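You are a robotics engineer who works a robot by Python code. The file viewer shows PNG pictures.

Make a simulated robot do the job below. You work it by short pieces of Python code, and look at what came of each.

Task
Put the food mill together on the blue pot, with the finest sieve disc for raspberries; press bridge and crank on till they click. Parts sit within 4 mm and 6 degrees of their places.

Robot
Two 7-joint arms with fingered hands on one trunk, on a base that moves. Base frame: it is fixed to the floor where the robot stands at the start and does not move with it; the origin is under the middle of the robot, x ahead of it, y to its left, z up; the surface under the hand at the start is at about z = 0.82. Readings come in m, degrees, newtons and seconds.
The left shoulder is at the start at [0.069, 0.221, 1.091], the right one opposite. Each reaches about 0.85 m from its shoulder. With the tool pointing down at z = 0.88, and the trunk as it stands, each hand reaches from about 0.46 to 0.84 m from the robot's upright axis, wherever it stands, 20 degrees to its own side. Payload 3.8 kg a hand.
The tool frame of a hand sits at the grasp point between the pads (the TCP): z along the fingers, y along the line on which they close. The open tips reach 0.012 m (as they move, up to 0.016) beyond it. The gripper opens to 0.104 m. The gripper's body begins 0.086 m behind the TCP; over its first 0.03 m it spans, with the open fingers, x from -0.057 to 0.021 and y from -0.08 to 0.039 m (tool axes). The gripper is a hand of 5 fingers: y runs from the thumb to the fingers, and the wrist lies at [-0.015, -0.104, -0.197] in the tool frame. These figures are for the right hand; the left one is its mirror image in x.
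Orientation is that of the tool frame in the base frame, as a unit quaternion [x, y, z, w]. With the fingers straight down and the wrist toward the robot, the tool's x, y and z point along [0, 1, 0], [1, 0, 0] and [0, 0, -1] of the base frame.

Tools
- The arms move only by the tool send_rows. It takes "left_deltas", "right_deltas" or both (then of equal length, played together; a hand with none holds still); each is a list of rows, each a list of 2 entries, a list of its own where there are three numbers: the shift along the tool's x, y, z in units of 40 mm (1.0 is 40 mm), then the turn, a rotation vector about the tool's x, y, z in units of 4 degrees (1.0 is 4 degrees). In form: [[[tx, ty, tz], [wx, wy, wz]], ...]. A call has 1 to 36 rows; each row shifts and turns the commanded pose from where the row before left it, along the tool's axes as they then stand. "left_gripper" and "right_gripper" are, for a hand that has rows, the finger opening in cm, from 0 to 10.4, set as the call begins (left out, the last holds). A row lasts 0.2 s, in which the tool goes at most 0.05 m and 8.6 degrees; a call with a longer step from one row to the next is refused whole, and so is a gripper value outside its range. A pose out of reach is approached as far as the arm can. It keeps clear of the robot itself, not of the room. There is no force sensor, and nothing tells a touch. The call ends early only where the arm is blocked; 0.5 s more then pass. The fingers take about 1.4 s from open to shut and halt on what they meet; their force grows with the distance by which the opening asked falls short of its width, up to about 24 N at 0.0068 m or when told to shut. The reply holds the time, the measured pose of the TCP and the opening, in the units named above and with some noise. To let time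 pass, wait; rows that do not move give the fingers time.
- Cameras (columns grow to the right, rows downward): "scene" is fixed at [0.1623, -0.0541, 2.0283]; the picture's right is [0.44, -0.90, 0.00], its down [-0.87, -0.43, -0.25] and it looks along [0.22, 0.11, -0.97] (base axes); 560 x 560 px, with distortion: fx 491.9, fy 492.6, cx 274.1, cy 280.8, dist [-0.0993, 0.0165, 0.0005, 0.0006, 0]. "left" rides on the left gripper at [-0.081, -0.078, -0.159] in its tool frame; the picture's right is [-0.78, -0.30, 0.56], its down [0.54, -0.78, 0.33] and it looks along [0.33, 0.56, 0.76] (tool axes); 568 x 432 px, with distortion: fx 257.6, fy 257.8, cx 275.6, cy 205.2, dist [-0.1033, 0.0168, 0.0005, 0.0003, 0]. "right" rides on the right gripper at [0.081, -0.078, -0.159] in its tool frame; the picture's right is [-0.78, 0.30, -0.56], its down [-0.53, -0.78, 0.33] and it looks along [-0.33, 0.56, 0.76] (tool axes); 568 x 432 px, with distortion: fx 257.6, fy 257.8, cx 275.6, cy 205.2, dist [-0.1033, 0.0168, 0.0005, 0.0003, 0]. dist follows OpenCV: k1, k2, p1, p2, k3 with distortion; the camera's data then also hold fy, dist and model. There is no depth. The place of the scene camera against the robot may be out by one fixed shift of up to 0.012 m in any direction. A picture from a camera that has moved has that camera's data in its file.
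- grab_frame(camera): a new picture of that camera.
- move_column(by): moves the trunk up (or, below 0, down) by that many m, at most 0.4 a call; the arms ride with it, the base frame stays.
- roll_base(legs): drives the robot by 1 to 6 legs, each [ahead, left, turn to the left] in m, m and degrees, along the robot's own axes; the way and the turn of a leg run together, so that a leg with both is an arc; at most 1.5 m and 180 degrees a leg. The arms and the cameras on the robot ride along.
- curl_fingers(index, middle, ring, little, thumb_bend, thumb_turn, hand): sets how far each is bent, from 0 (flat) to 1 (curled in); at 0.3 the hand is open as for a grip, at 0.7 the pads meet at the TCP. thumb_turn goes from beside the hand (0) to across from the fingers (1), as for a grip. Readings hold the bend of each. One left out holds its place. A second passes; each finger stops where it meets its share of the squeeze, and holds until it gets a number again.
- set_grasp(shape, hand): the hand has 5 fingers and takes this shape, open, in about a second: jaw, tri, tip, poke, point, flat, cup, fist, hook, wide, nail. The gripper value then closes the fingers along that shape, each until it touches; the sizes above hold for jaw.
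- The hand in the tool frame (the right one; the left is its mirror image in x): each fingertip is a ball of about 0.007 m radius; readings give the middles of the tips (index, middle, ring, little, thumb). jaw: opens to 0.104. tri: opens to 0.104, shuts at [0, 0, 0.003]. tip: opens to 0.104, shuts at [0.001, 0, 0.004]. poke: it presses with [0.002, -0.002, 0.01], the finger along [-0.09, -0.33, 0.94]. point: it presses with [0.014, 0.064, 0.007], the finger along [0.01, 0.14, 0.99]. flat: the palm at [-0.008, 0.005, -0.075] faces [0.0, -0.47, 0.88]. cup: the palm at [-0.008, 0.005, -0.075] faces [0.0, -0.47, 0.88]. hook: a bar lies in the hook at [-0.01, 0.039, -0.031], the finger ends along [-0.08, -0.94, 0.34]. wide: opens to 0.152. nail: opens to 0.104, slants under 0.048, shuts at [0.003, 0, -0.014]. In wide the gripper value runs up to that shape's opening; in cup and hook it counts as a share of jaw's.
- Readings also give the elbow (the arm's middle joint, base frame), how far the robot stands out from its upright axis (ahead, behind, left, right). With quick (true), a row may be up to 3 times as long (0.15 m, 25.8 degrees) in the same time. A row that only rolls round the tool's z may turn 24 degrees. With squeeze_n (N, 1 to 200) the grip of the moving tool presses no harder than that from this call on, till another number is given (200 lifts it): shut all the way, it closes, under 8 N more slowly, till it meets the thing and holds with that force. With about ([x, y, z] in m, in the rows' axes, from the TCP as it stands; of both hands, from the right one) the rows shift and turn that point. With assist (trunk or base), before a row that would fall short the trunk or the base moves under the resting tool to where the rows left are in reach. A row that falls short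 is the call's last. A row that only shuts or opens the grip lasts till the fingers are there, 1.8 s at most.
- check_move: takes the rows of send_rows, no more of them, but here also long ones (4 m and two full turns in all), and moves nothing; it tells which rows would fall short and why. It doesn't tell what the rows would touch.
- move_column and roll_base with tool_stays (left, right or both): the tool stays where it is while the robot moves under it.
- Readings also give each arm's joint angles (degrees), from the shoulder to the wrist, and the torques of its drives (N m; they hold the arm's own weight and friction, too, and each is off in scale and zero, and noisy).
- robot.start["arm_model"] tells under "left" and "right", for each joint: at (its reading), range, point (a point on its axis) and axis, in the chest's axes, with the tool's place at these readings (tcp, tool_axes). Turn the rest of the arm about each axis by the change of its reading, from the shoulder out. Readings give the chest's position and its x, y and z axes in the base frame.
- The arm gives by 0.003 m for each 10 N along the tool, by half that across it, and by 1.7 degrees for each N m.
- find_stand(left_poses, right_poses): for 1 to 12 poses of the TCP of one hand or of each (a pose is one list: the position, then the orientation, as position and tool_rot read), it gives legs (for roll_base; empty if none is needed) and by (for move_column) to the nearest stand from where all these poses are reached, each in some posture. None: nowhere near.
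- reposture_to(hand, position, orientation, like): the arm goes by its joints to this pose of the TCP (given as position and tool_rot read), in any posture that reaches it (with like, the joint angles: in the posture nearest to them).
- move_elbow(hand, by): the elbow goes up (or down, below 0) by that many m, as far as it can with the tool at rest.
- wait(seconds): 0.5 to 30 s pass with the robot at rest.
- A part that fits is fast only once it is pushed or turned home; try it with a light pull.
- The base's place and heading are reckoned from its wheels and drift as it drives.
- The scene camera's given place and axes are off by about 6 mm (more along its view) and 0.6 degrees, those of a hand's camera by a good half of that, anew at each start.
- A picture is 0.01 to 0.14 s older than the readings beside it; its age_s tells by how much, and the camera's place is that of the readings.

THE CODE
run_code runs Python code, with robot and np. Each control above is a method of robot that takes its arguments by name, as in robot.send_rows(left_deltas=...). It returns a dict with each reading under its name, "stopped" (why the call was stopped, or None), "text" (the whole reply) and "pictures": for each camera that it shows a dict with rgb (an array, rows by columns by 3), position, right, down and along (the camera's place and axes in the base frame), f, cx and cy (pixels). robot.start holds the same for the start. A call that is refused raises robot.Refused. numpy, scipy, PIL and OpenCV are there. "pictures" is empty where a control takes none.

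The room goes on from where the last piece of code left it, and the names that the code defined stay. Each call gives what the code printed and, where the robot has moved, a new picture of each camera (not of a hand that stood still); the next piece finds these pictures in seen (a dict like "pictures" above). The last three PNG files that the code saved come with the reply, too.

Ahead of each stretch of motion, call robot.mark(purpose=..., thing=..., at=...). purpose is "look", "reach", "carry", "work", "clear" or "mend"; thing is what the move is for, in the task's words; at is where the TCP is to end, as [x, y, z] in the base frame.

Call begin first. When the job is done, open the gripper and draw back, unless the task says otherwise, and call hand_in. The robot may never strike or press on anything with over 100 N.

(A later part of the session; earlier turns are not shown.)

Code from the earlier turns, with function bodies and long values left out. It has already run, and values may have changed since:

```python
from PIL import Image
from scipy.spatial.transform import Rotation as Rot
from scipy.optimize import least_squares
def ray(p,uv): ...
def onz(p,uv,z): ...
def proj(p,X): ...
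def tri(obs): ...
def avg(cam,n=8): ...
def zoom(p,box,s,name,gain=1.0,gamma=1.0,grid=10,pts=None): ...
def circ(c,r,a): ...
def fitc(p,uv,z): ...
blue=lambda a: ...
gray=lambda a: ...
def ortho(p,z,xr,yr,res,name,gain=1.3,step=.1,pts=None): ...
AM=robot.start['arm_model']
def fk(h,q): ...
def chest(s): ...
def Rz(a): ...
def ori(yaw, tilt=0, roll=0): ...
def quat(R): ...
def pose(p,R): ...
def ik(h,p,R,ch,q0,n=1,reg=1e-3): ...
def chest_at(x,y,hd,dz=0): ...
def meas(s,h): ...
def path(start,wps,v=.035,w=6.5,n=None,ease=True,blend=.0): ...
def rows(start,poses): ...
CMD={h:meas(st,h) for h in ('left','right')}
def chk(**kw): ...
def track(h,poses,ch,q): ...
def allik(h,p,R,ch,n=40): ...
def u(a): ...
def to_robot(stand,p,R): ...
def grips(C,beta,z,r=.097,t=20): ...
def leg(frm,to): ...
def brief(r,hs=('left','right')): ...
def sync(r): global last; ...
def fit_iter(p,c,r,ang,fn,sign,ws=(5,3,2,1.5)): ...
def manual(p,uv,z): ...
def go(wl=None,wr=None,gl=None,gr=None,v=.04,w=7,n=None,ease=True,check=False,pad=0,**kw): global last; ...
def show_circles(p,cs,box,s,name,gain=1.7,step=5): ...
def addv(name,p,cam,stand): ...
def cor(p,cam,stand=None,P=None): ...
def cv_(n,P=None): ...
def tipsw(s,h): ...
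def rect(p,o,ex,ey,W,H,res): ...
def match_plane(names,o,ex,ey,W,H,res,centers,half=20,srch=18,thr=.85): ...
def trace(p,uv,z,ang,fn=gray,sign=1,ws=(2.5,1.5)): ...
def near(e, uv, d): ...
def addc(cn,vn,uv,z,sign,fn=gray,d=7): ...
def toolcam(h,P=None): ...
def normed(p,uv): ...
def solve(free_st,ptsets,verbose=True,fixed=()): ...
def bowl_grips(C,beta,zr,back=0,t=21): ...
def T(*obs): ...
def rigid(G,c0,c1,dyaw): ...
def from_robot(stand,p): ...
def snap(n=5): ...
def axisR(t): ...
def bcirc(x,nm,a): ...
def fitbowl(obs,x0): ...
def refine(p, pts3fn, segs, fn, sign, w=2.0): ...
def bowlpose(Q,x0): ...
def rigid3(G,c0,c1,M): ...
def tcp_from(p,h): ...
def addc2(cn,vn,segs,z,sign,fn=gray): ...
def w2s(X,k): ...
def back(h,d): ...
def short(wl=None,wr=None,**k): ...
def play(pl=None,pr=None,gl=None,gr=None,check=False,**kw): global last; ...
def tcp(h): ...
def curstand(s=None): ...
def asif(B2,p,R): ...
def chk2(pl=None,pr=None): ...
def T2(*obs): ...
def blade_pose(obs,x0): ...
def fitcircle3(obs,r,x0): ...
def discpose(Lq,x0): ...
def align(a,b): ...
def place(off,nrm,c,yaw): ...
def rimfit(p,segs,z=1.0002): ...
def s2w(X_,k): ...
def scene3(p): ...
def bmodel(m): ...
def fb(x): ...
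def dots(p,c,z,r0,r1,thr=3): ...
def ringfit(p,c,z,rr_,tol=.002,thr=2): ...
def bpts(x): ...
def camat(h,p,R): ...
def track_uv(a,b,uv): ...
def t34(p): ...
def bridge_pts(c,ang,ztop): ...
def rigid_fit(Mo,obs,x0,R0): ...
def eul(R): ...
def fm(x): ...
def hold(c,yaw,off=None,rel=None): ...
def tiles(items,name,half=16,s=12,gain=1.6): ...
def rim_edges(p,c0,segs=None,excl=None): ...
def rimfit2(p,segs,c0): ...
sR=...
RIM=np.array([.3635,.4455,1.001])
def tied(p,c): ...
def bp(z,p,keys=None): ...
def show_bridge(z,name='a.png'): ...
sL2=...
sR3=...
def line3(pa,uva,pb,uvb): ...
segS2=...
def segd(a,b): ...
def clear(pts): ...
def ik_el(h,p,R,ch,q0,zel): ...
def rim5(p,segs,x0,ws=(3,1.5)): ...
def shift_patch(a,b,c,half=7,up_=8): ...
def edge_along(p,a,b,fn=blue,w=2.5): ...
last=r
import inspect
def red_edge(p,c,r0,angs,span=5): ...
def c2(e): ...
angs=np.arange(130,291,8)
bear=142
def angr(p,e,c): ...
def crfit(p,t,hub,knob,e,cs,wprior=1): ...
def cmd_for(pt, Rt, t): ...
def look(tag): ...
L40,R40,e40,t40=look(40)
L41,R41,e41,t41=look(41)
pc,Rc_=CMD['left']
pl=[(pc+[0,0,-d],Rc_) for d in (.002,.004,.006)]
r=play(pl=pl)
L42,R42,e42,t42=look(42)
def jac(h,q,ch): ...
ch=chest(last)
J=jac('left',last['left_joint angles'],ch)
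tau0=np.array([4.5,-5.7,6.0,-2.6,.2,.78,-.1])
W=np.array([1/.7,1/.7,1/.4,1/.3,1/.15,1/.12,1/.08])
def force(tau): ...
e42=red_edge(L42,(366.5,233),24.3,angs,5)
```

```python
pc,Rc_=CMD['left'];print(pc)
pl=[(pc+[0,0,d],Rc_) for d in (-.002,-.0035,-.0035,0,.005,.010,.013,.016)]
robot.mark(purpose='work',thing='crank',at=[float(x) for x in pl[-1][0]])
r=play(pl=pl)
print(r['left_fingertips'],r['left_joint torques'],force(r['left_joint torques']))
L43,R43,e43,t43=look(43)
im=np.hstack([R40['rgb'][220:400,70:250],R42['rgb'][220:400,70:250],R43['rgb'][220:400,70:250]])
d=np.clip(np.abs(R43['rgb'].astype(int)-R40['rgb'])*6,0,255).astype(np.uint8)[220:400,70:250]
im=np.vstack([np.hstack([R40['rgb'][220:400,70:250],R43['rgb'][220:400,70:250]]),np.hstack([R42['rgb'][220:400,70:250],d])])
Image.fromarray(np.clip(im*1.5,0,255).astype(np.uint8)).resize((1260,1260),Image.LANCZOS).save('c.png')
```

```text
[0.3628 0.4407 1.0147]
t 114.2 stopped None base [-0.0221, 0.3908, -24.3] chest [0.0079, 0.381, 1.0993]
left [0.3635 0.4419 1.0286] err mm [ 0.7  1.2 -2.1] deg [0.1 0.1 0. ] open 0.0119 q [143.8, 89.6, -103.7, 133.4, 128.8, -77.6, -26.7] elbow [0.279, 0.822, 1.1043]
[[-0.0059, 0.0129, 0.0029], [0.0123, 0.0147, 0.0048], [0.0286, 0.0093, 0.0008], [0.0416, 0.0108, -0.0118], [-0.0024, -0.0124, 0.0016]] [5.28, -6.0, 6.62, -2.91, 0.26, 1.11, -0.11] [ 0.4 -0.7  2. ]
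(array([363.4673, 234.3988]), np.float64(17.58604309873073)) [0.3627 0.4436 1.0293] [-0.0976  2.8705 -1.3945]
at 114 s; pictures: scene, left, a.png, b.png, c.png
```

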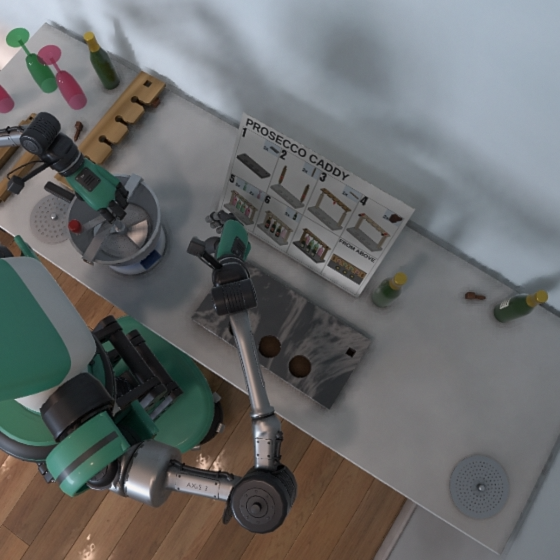

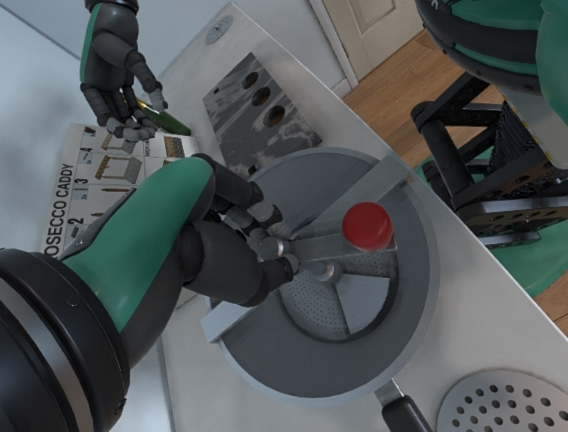

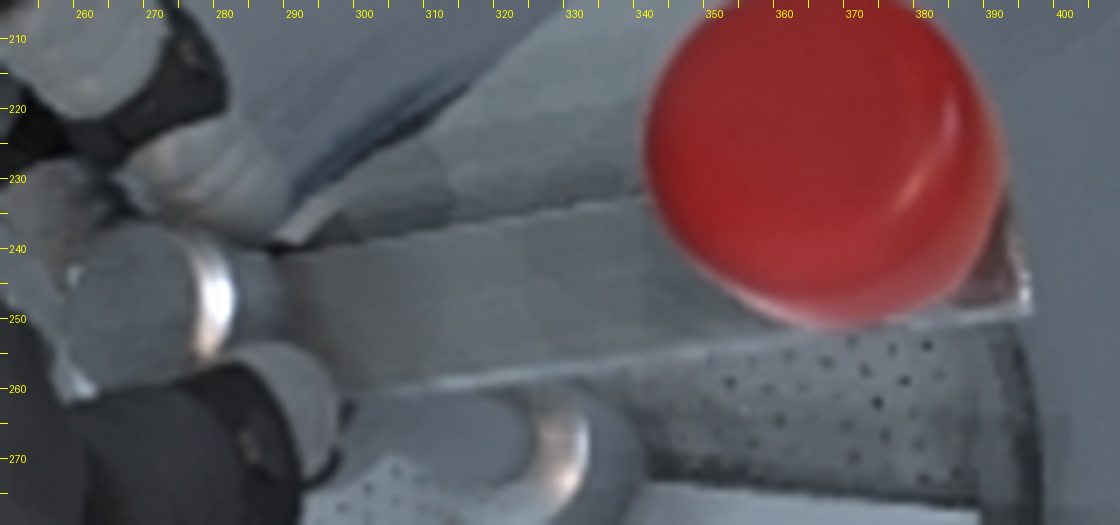

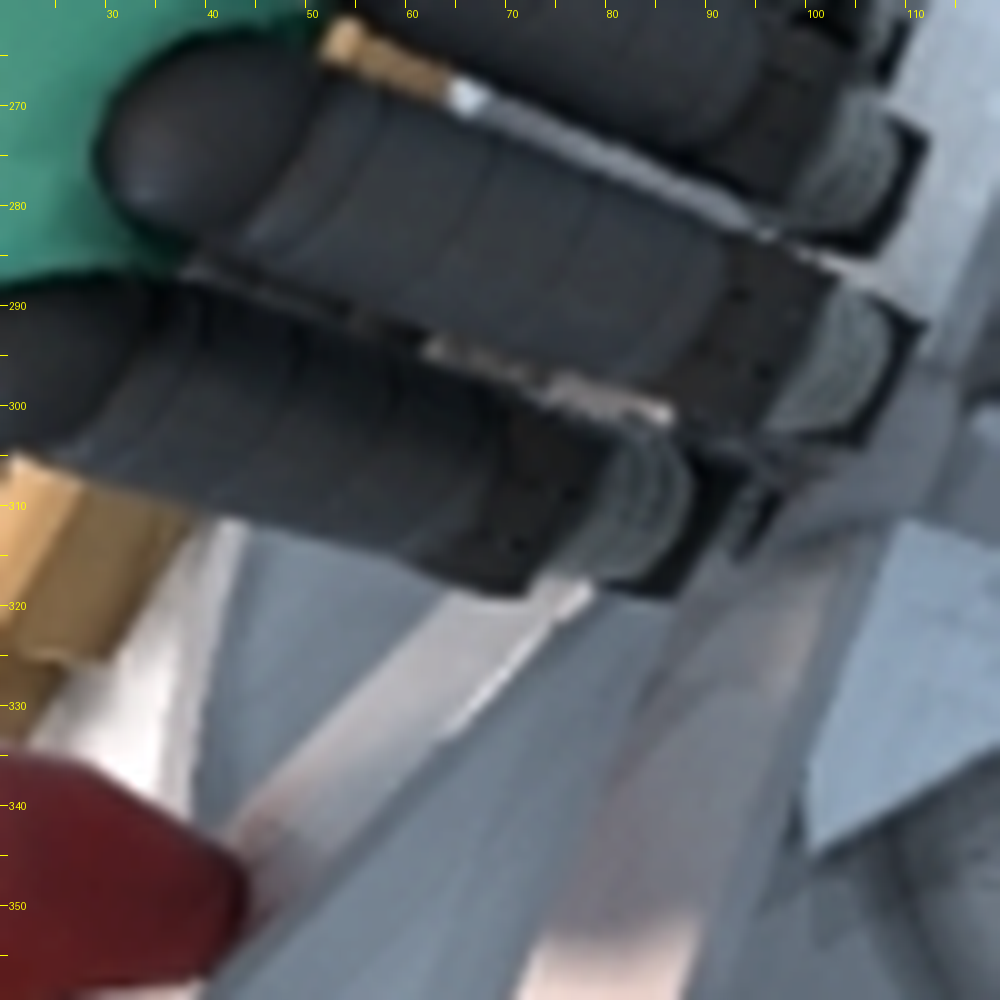

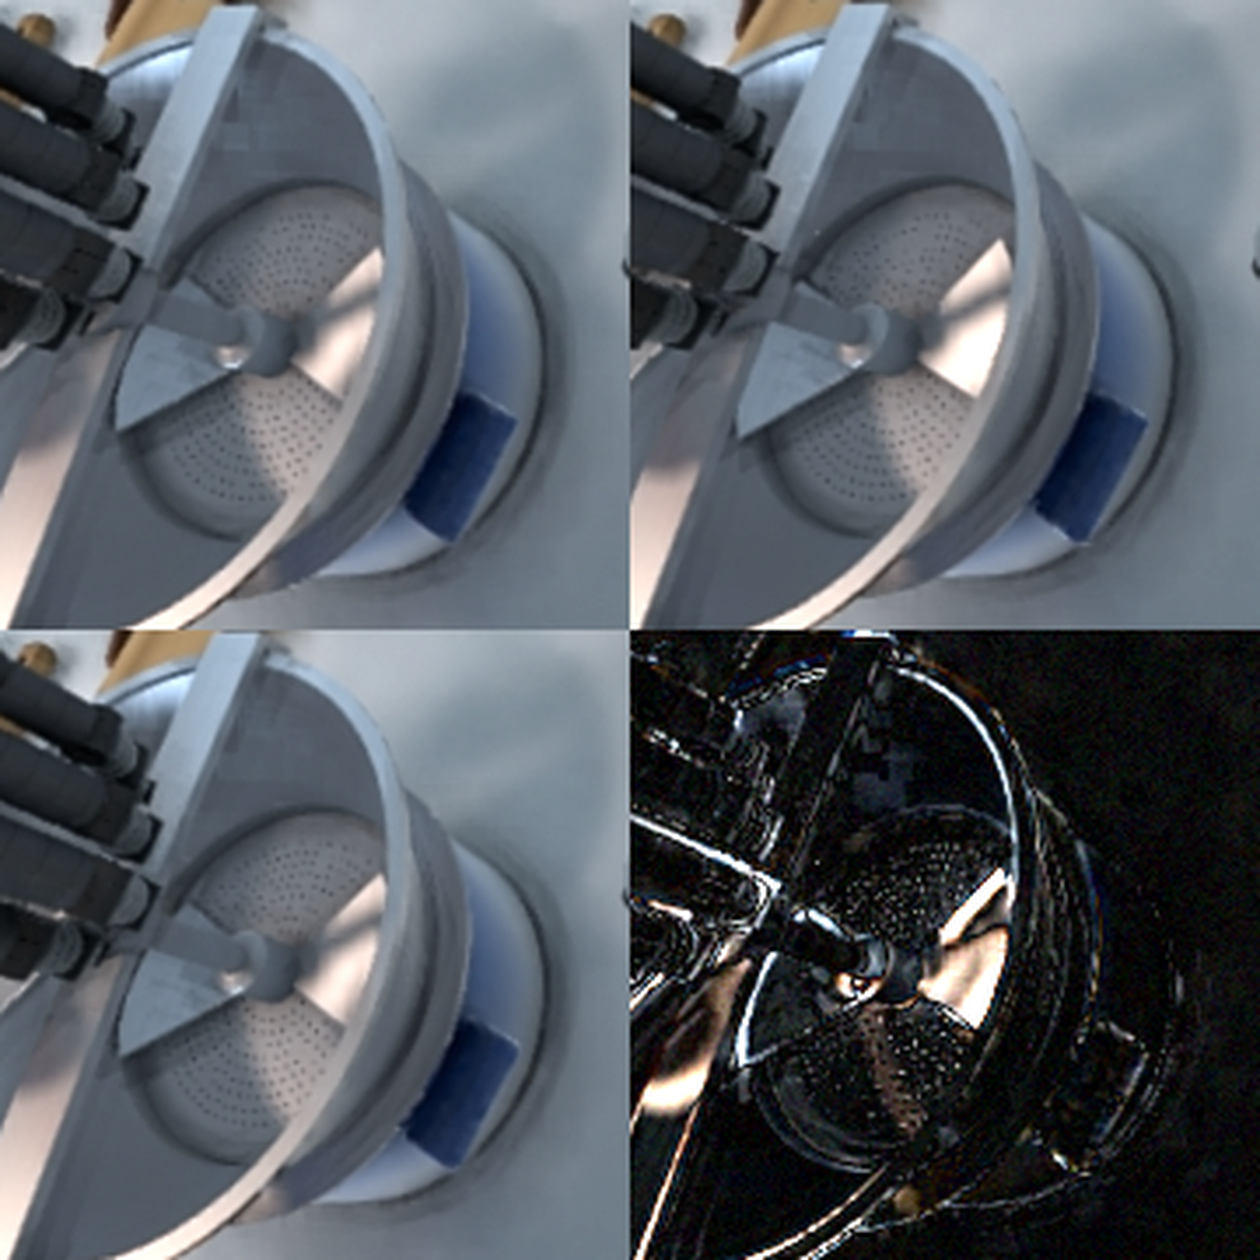

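```python
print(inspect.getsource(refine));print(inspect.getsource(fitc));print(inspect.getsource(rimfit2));print(segS2,sR,sR3,sL2,RIM)
S43=avg('scene',10)
q=scene3(S43)
zoom(S43,(50,160,180,290),8,'a.png',gain=1.6,pts=proj(q,circ(np.array([.3658,.4436,1.001]),.1006,np.radians(np.arange(0,360,10)))))
r43=cor(R43,'right');r40=cor(R40,'right')
zoom(R43,(20,210,250,430),5,'b.png',gain=1.6,pts=proj(r43,circ(np.array([.365,.4407,1.001]),.1006,np.radians(np.arange(0,360,10)))))
zoom(L43,(190,130,460,420),4,'c.png',gain=1.6,pts=proj(cor(L43,'left'),circ(np.array([.365,.4407,1.001]),.1006,np.radians(np.arange(0,360,10)))))
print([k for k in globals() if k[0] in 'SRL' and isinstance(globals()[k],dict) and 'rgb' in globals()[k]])
```

```text
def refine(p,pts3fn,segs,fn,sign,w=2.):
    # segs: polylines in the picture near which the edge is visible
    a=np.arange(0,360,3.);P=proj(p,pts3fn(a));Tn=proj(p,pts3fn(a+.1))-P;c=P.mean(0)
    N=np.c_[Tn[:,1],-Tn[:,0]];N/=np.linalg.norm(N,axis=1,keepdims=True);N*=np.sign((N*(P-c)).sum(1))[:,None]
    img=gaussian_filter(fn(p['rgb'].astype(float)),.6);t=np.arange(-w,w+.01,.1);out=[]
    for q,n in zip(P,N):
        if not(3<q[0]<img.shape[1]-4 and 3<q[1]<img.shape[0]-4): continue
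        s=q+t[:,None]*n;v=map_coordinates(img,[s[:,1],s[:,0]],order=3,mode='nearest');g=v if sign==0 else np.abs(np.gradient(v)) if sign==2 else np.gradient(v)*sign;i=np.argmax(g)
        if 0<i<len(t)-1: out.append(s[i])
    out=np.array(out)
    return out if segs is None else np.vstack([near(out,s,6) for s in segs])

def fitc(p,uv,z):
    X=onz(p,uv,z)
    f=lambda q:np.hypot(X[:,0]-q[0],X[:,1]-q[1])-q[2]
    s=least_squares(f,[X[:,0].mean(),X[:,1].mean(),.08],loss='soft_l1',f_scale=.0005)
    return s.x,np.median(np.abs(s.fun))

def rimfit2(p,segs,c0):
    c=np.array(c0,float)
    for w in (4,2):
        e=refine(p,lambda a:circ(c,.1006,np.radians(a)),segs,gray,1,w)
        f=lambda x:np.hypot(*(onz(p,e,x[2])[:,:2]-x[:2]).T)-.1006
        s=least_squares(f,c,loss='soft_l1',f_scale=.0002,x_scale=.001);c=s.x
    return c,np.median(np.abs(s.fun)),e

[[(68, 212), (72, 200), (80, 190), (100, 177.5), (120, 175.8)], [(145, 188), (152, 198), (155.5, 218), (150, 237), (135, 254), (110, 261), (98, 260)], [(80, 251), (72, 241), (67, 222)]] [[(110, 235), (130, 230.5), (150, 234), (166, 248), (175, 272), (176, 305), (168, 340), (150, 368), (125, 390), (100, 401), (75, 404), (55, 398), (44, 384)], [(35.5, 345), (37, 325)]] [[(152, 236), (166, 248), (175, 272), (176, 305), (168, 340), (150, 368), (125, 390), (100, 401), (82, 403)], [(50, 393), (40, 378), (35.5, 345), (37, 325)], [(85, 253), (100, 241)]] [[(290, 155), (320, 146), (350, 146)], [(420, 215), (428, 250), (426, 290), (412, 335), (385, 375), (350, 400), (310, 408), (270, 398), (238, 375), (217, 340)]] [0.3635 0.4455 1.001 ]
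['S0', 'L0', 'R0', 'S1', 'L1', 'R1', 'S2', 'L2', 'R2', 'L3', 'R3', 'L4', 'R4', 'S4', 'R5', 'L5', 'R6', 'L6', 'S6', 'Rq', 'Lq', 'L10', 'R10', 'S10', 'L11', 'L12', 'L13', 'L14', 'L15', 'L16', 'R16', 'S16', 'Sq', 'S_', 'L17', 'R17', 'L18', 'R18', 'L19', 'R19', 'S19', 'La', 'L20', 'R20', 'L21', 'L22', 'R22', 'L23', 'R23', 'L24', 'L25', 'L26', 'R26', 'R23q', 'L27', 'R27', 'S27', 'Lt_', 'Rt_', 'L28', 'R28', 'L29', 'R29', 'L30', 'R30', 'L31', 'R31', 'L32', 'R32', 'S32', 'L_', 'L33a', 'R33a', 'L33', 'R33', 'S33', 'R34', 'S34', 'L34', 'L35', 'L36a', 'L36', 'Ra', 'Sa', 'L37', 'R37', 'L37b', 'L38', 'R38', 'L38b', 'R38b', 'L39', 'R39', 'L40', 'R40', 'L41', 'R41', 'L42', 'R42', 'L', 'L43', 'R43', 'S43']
at 114 s; pictures: a.png, b.png, c.png
```

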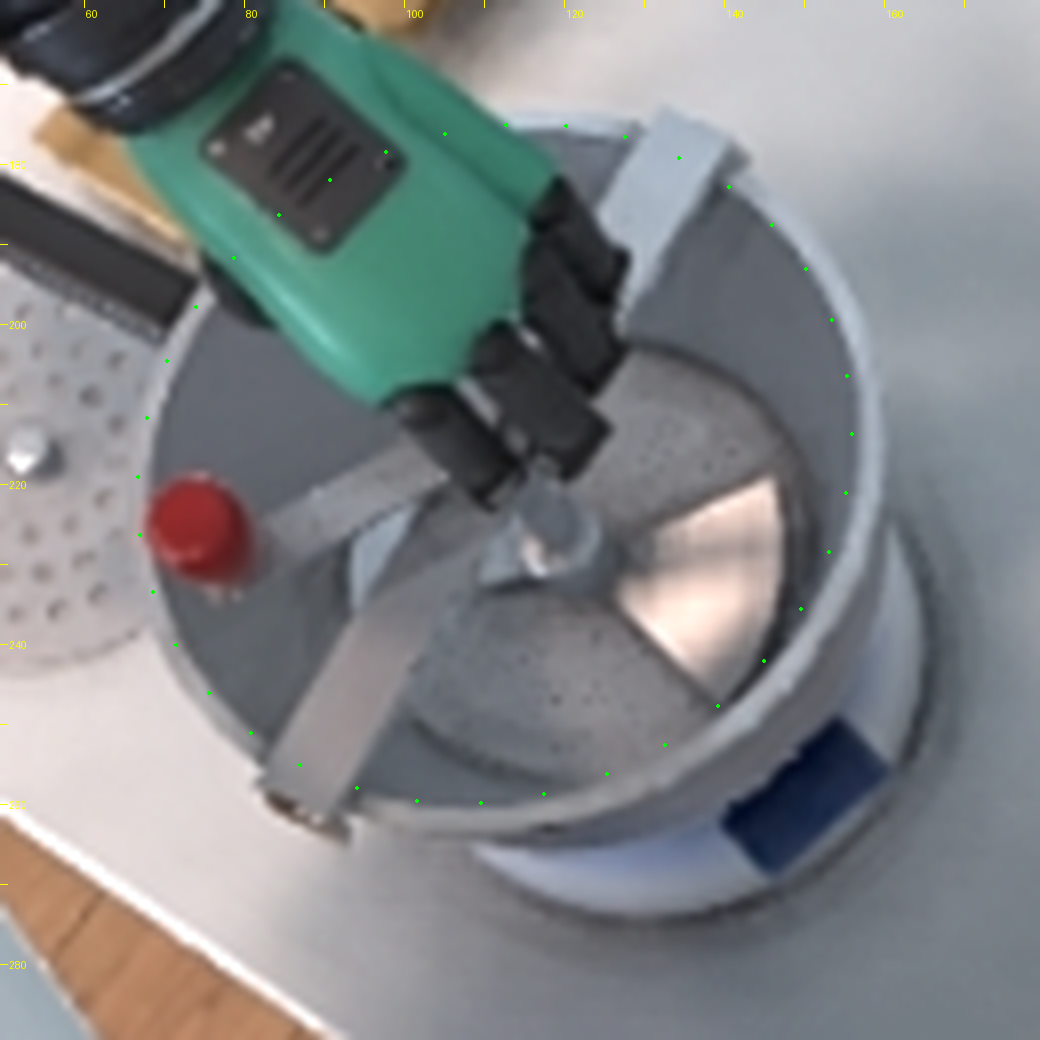

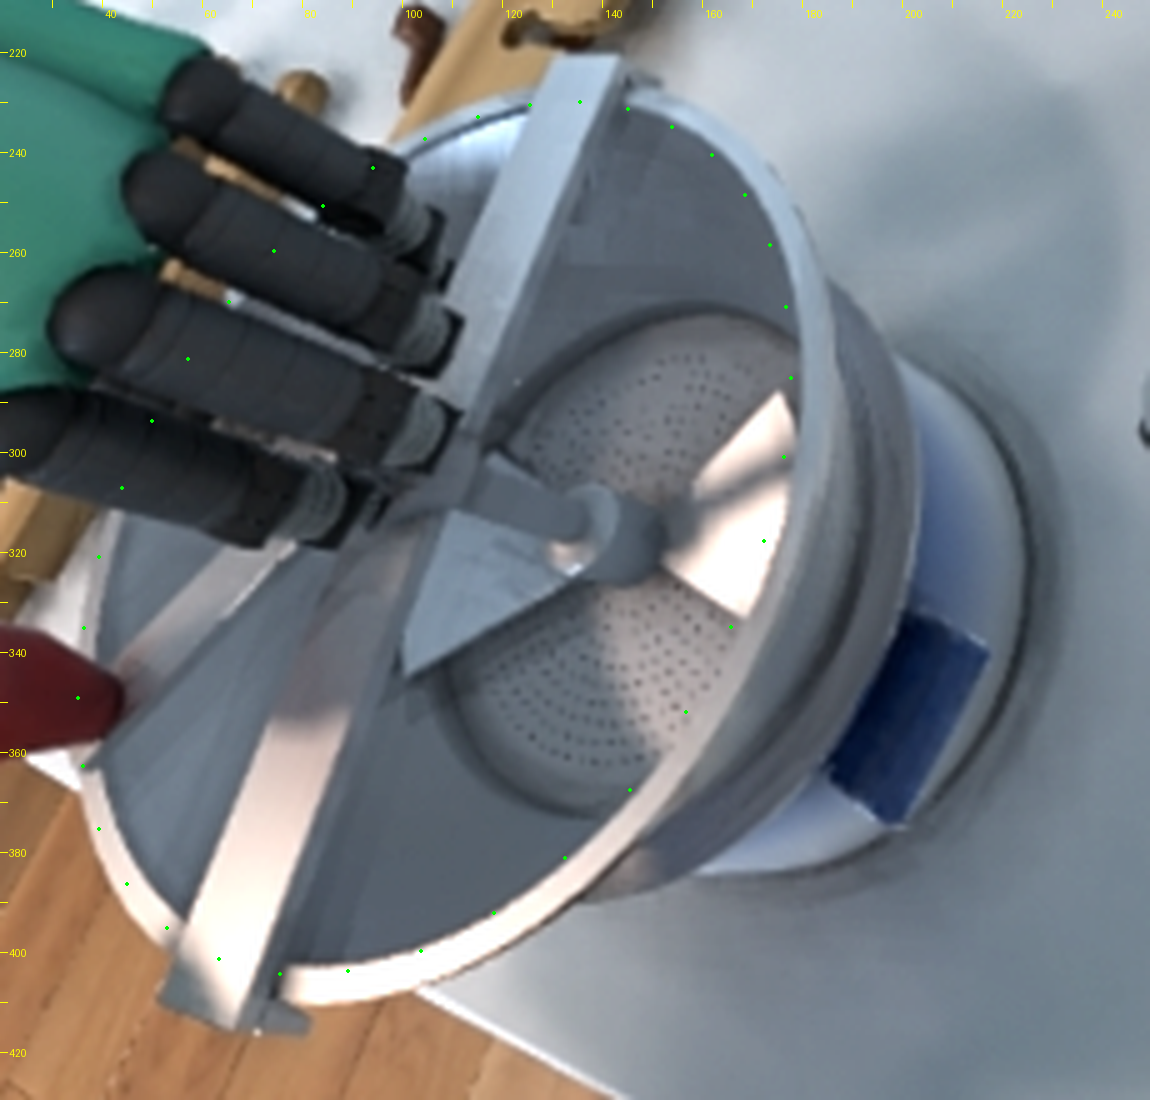

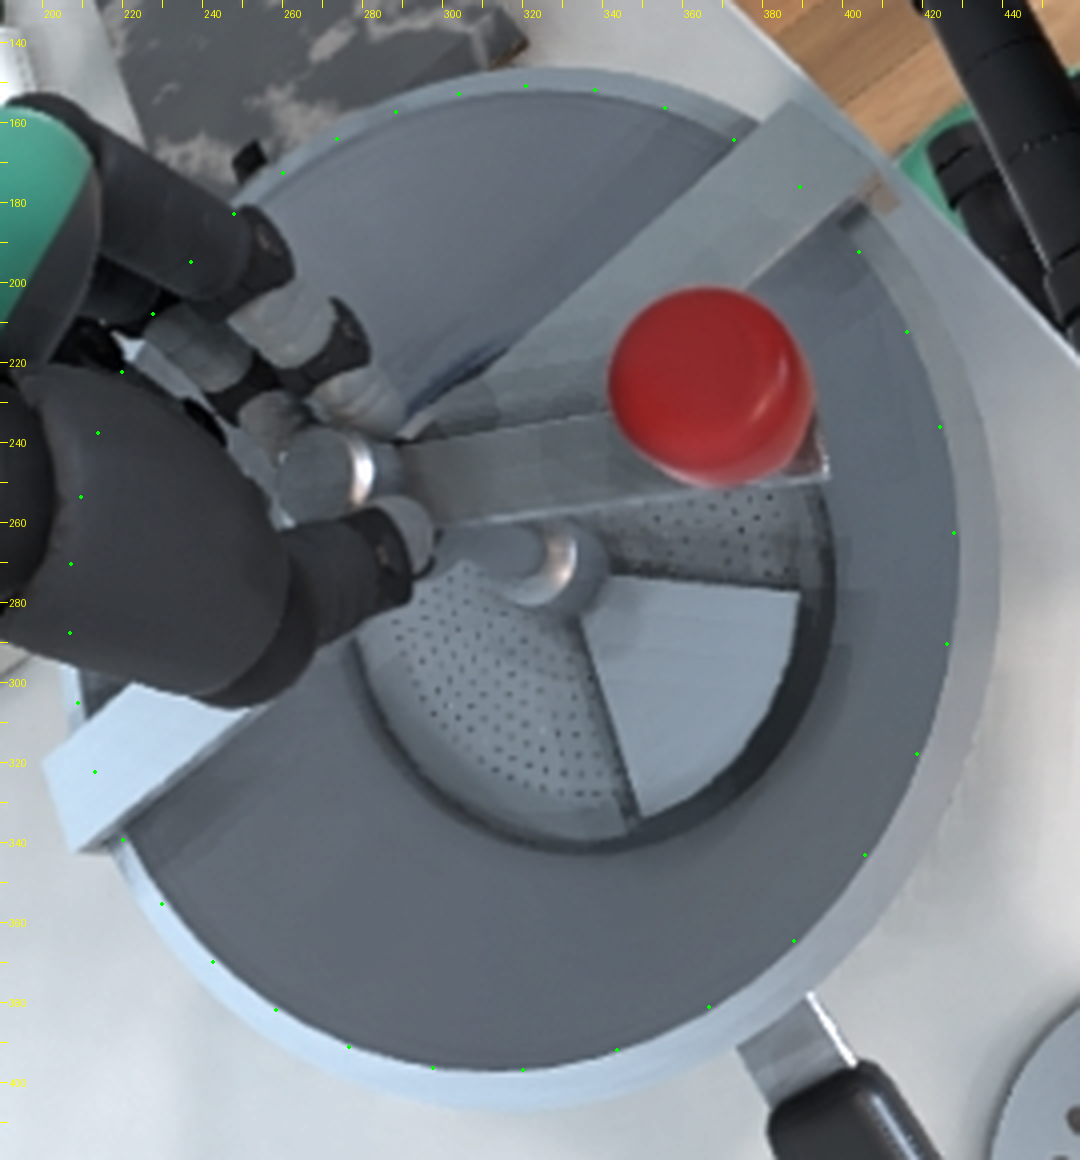

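```python
segS4=[[(67.5,222),(68,212),(72,200)],[(114,175.8),(126,176.5)],[(145,188),(152,198),(155.5,218),(150,237),(135,254),(110,261),(98,260)],[(80,251),(72,241),(68,232)]]
segS4=[[(68,212),(72,200)],[(116,175.8),(124,176.5)],[(145,188),(152,198),(155.5,218),(150,237),(135,254),(110,261),(98,260)],[(78,249),(72,241),(70,237)]]
def srim(S,segs=segS4,c0=(.364,.441,1.001)):
    q=scene3(S);e=refine(q,lambda a:circ(np.array(c0),.1006,np.radians(a)),segs,gray,1,2.5)
    X=onz(q,e,1.001);s=least_squares(lambda x:np.hypot(*(X[:,:2]-x).T)-.1006,c0[:2],loss='soft_l1',f_scale=.0003)
    return s.x,fitc(q,e,1.001),len(e)
for n in ('S19','S27','S32','S34','Sa','S43'):
    try: print(n,srim(globals()[n]))
    except Exception as ex: print(n,ex)
sR4=[[(154,235),(166,244),(177,272),(177,305),(168,340),(150,368),(125,390),(100,401),(82,403)],[(50,393),(40,378)],[(104,238),(120,231)]]
for n in ('R34','R38b','R40','R42','R43'):
    p=cor(globals()[n],'right');c,m,e=rimfit2(p,sR4,[.365,.439,1.001])
    X=onz(p,e,1.001);s=least_squares(lambda x:np.hypot(*(X[:,:2]-x).T)-.1006,[.365,.44],loss='soft_l1',f_scale=.0003)
    print(n,c,m,s.x,p['position'])
# pot foot in right and scene
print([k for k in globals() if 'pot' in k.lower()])
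```

```text
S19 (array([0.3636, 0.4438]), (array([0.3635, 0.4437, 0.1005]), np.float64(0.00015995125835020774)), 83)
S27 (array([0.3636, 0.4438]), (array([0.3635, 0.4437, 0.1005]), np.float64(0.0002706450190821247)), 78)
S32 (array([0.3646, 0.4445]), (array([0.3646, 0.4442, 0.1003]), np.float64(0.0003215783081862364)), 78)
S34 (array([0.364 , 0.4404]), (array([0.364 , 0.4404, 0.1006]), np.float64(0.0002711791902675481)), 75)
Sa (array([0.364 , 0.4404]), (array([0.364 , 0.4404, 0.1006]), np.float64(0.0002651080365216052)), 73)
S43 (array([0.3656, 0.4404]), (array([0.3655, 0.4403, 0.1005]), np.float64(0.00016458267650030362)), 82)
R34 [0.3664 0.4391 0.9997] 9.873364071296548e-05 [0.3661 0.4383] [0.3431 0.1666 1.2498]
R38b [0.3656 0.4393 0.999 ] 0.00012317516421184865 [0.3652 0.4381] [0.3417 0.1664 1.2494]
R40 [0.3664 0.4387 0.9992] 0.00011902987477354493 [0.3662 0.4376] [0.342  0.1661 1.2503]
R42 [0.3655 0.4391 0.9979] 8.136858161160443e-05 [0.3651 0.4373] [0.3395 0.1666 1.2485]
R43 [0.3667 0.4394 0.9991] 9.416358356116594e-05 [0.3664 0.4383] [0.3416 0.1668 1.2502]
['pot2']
at 114 s; pictures: none, as the robot has not moved
```

```python
pc,Rc_=CMD['left'];print(pc)
pl=[(pc+np.array(d),Rc_) for d in ((0,0,-.002),(0,.0005,-.004),(0,.0017,-.005),(0,.003,-.005),(0,.0042,-.005))]
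robot.mark(purpose='mend',thing='bowl of the food mill',at=[float(x) for x in pl[-1][0]])
r=play(pl=pl)
print(r['left_fingertips'],r['left_joint torques'],force(r['left_joint torques']))
L44,R44,e44,t44=look(44)
S44=avg('scene',10);print(srim(S44))
print(rimfit2(cor(R44,'right'),sR4,[.365,.44,1.001])[:2])
im=np.vstack([np.hstack([R40['rgb'][220:400,70:250],R43['rgb'][220:400,70:250]]),np.hstack([R44['rgb'][220:400,70:250],np.clip(np.abs(R44['rgb'].astype(int)-R43['rgb'])*6,0,255).astype(np.uint8)[220:400,70:250]])])
Image.fromarray(np.clip(im*1.5,0,255).astype(np.uint8)).resize((1260,1260),Image.LANCZOS).save('c.png')
```

```text
[0.3628 0.4407 1.0307]
t 115.7 stopped None base [-0.0221, 0.3907, -24.3] chest [0.0075, 0.3805, 1.0994]
left [0.3635 0.4447 1.0245] err mm [ 0.7 -0.2 -1.2] deg [-0.1  0.   0. ] open 0.0133 q [143.2, 90.7, -103.9, 133.8, 128.3, -77.6, -27.5] elbow [0.2761, 0.8243, 1.1004]
[[-0.0059, 0.0129, 0.0029], [0.0108, 0.0155, 0.0047], [0.0286, 0.0093, 0.0008], [0.0416, 0.0108, -0.0118], [-0.0012, -0.012, 0.0027]] [3.77, -4.96, 5.66, -2.63, -0.2, -0.04, -0.18] [ 0.5  3.7 -1.7]
(array([368.1816, 235.314 ]), np.float64(23.07794829651618)) [0.3625 0.4457 1.0245] [-0.2241  0.7749 -1.1458]
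(array([0.3655, 0.4403]), (array([0.3655, 0.4403, 0.1005]), np.float64(0.00020511724178264024)), 83)
(array([0.3672, 0.4388, 0.9981]), np.float64(0.0001303168424141507))
at 116 s; pictures: scene, left, a.png, b.png, c.png
```

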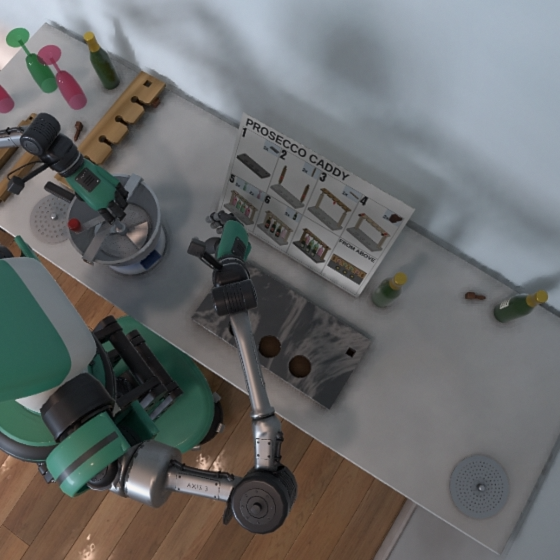

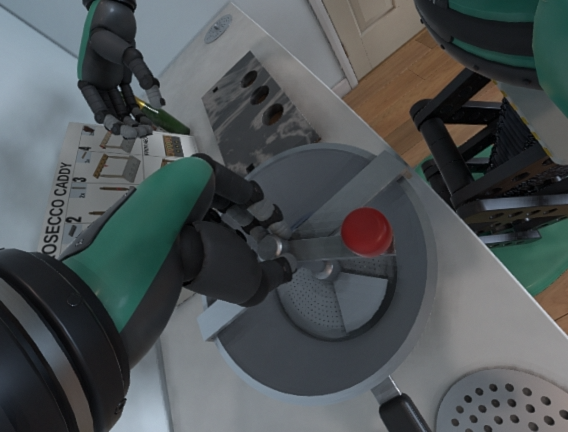

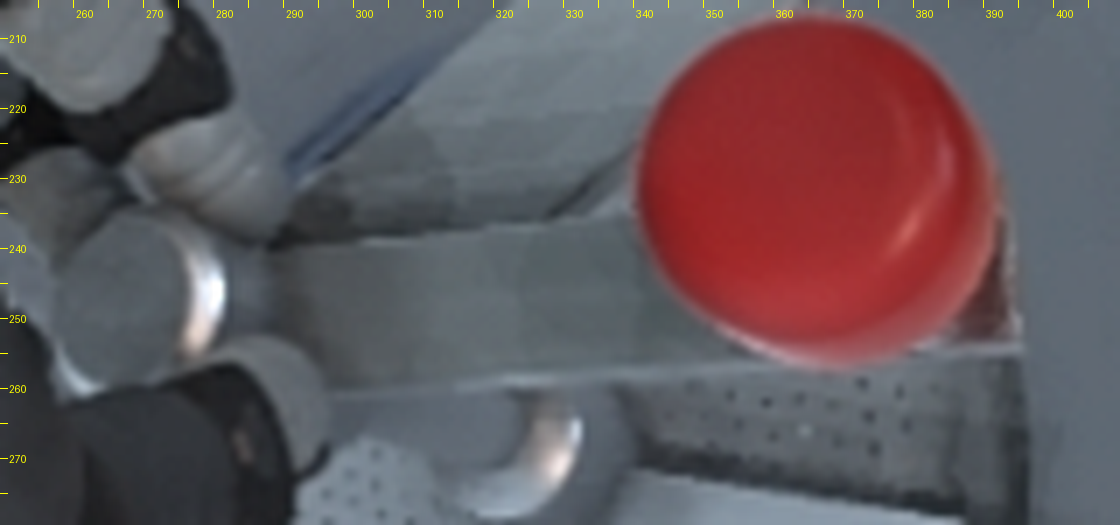

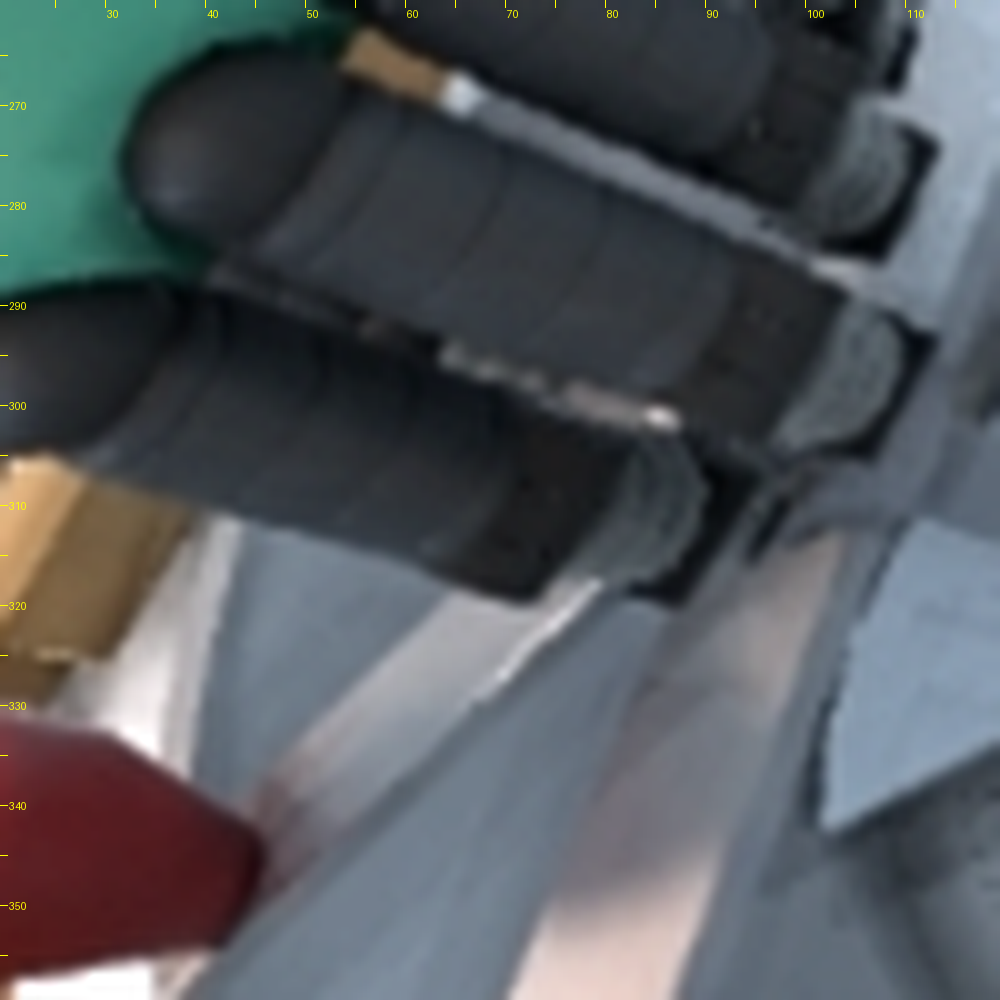

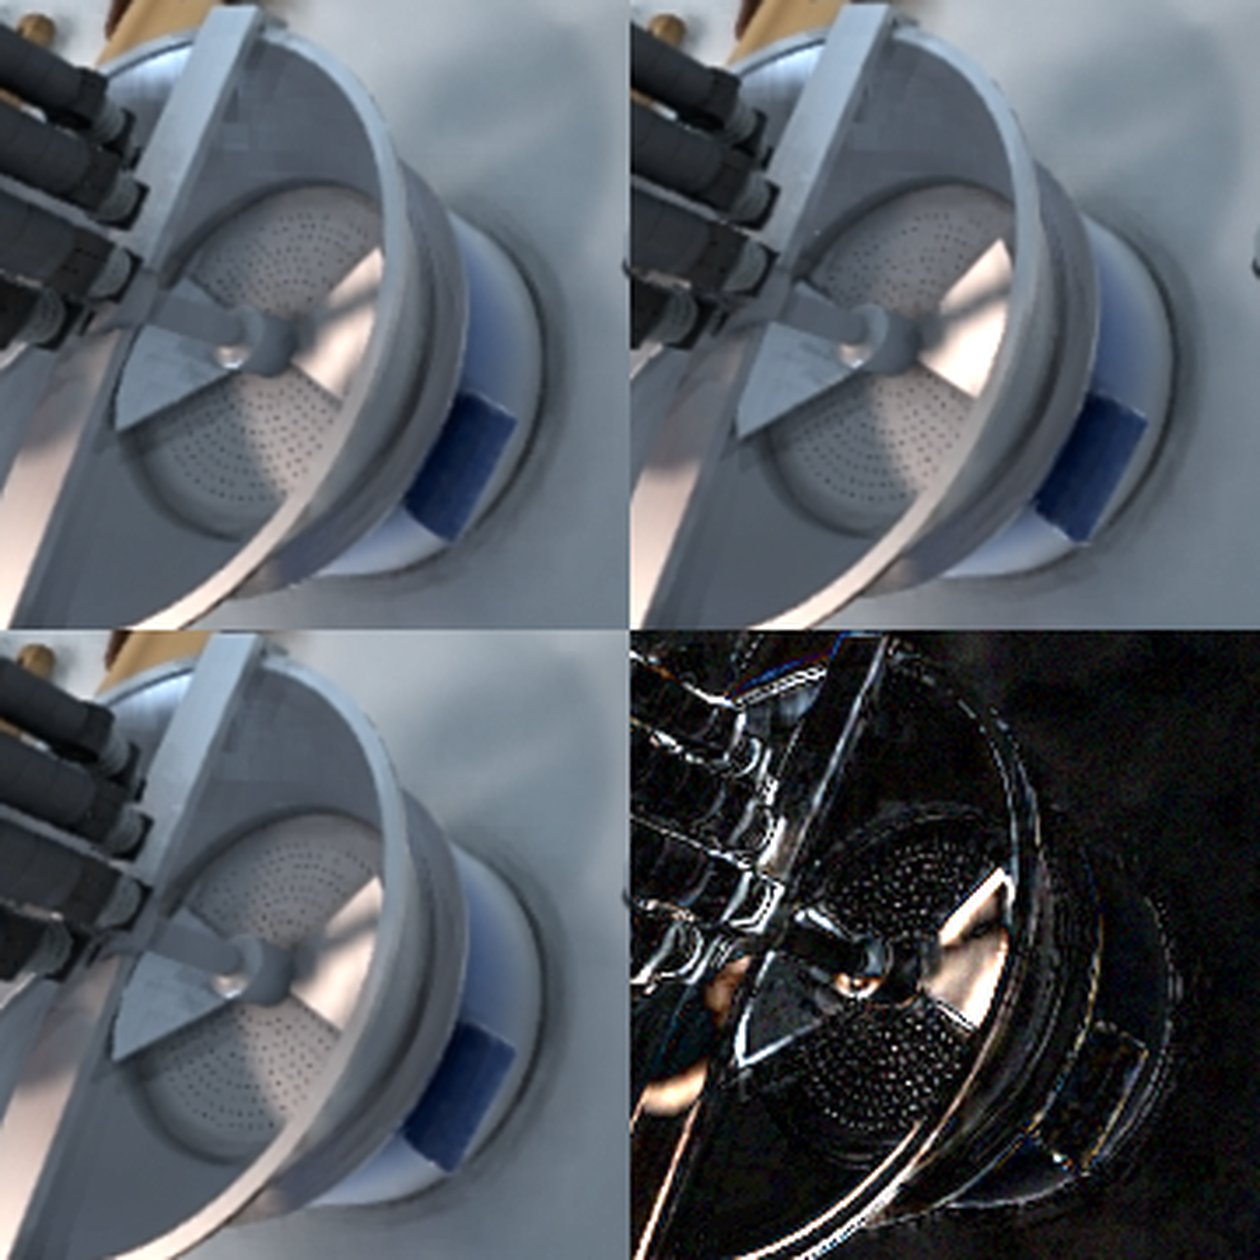

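```python
pc,Rc_=CMD['left']
pl=[(pc+np.array(d),Rc_) for d in ((0,.0012,0),(0,.0024,0.0002),(0,.0035,0.0004))]
robot.mark(purpose='mend',thing='bowl of the food mill',at=[float(x) for x in pl[-1][0]])
r=play(pl=pl)
print(r['left_fingertips'],r['left_joint torques'],force(r['left_joint torques']))
L45,R45,e45,t45=look(45)
S45=avg('scene',10);print(srim(S45))
print(rimfit2(cor(R45,'right'),sR4,[.365,.44,1.001])[:2])
im=np.hstack([R45['rgb'][220:400,70:250],np.clip(np.abs(R44['rgb'].astype(int)-R45['rgb'])*6,0,255).astype(np.uint8)[220:400,70:250]])
Image.fromarray(np.clip(im*1.5,0,255).astype(np.uint8)).resize((1260,630),Image.LANCZOS).save('c.png')
```

```text
t 116.5 stopped None base [-0.0221, 0.3908, -24.3] chest [0.0092, 0.3799, 1.099]
left [0.3645 0.4483 1.0247] err mm [ 1.7 -0.1 -1.4] deg [-0.2  0.   0.1] open 0.0127 q [143.2, 91.3, -103.6, 133.8, 128.4, -78.2, -27.8] elbow [0.2758, 0.827, 1.0976]
[[-0.0059, 0.0129, 0.0029], [0.0108, 0.0155, 0.0047], [0.0286, 0.0093, 0.0008], [0.0416, 0.0108, -0.0118], [-0.0012, -0.012, 0.0027]] [4.22, -5.12, 5.64, -2.12, 0.06, -0.2, -0.18] [-0.8  4.1 -1.5]
(array([367.1689, 235.1567]), np.float64(22.07487123353021)) [0.3628 0.4478 1.0237] [-0.0135 -0.5977 -2.3218]
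(array([0.3667, 0.4429]), (array([0.3666, 0.4428, 0.1005]), np.float64(0.00018614823220622356)), 85)
(array([0.3684, 0.4412, 0.9981]), np.float64(0.00012835023335797807))
at 117 s; pictures: scene, left, a.png, b.png, c.png
```

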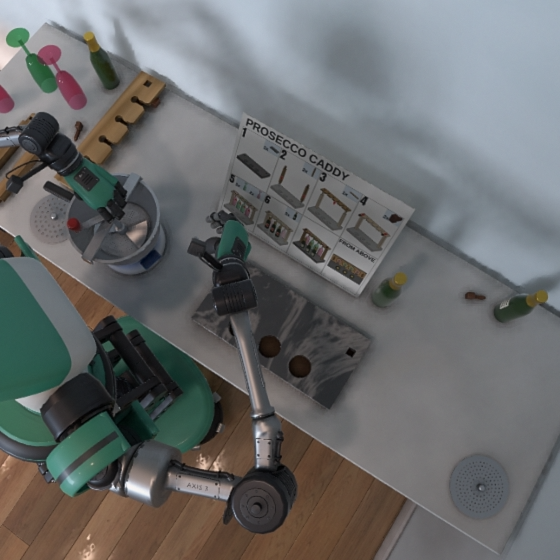

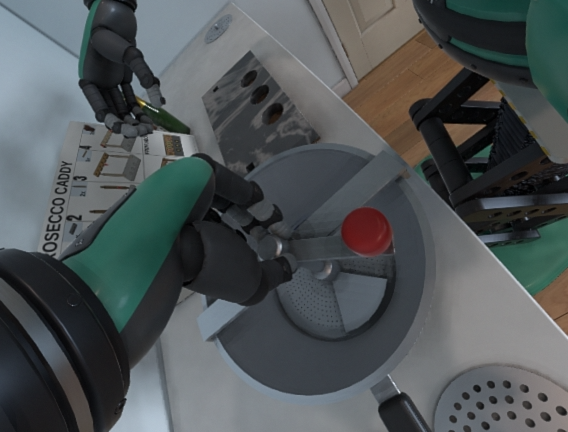

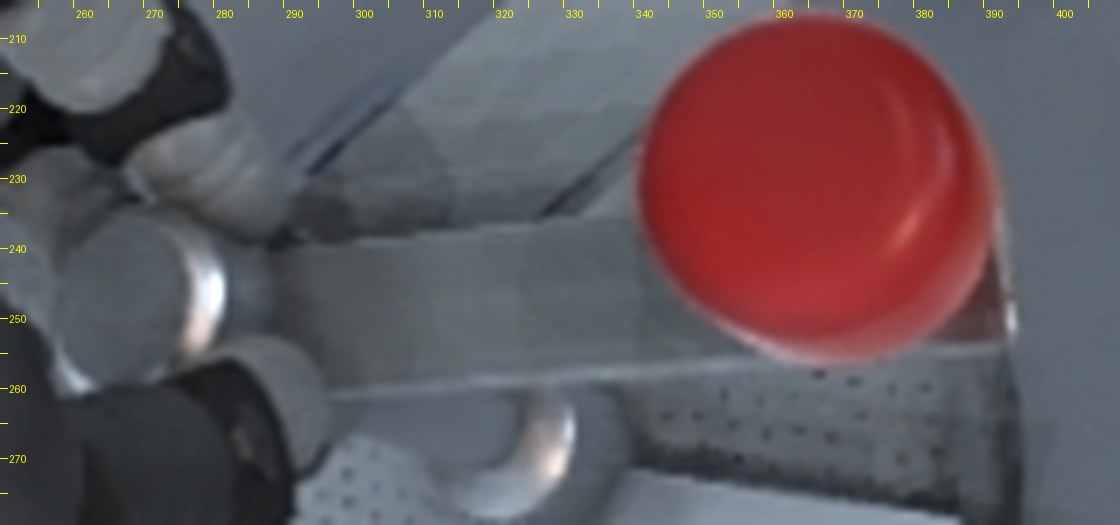

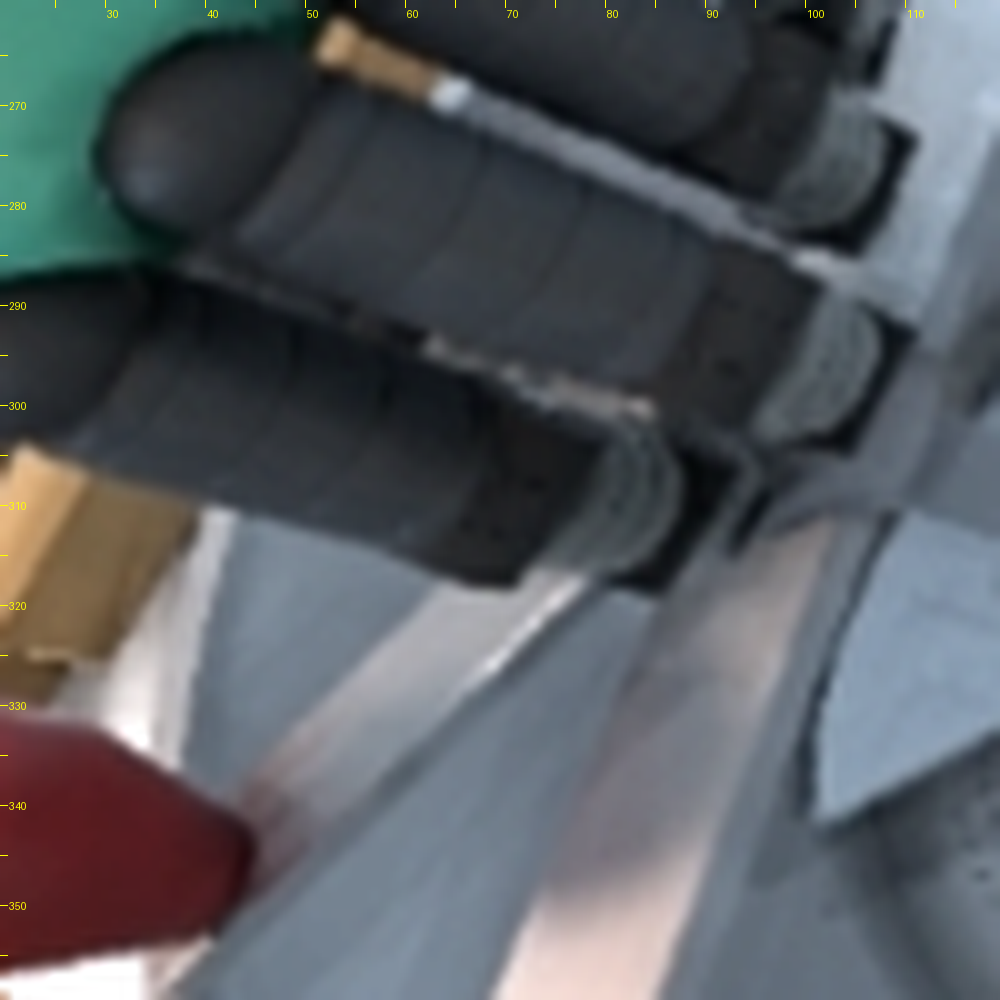

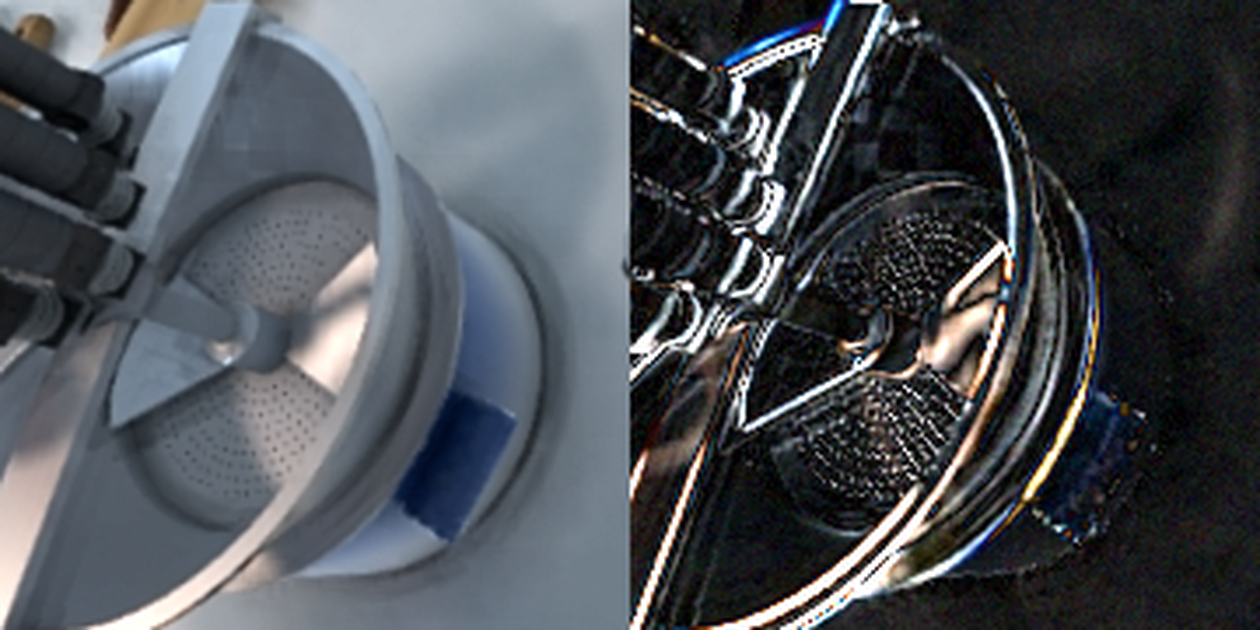

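```python
pc,Rc_=CMD['left']
pend=np.array([.385,.50,1.17])
pl=[(pc+np.array(d),Rc_) for d in ((0,-.002,0),(0,-.002,0),(0,-.002,0.001),(0,-.002,.006))]
pl+=path(pl[-1],[(pc+[0,0,.05],Rc_),(pend,Rc_)],v=.028)
tr=track('left',pl,chest(last),last['left_joint angles']);print([round(float(clear(t[2])),3) for t in tr],tr[-1][1].round(),tr[-1][2][3])
robot.mark(purpose='clear',thing='crank',at=[float(x) for x in pend])
r=play(pl=pl,gl=5.5)
L46=avg('left',10);R46=avg('right',10);S46=avg('scene',10)
zoom(R46,(10,200,250,430),5,'a.png',gain=1.6)
zoom(S46,(40,150,190,290),8,'b.png',gain=1.6)
Image.fromarray(np.clip(L46['rgb']*1.4,0,255).astype(np.uint8)).resize((1136,864),Image.LANCZOS).save('c.png')
print(srim(S46))
```

```text
[0.123, 0.123, 0.123, 0.123, 0.123, 0.123, 0.123, 0.123, 0.123, 0.123, 0.123] [154.  81. -94. 111. 141. -99. -26.] [0.2939 0.8061 1.1468]
t 119.1 stopped None base [-0.0221, 0.3908, -24.3] chest [0.0078, 0.3803, 1.0969]
left [0.387  0.5015 1.1679] err mm [ 2.   1.5 -2.1] deg [-0.3  0.2  0.1] open 0.0545 q [149.1, 81.6, -89.6, 110.8, 140.4, -98.9, -25.9] elbow [0.2929, 0.8084, 1.1463]
(array([0.3666, 0.443 ]), (array([0.3666, 0.4429, 0.1005]), np.float64(0.00016642228979354967)), 84)
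at 119 s; pictures: scene, left, a.png, b.png, c.png
```

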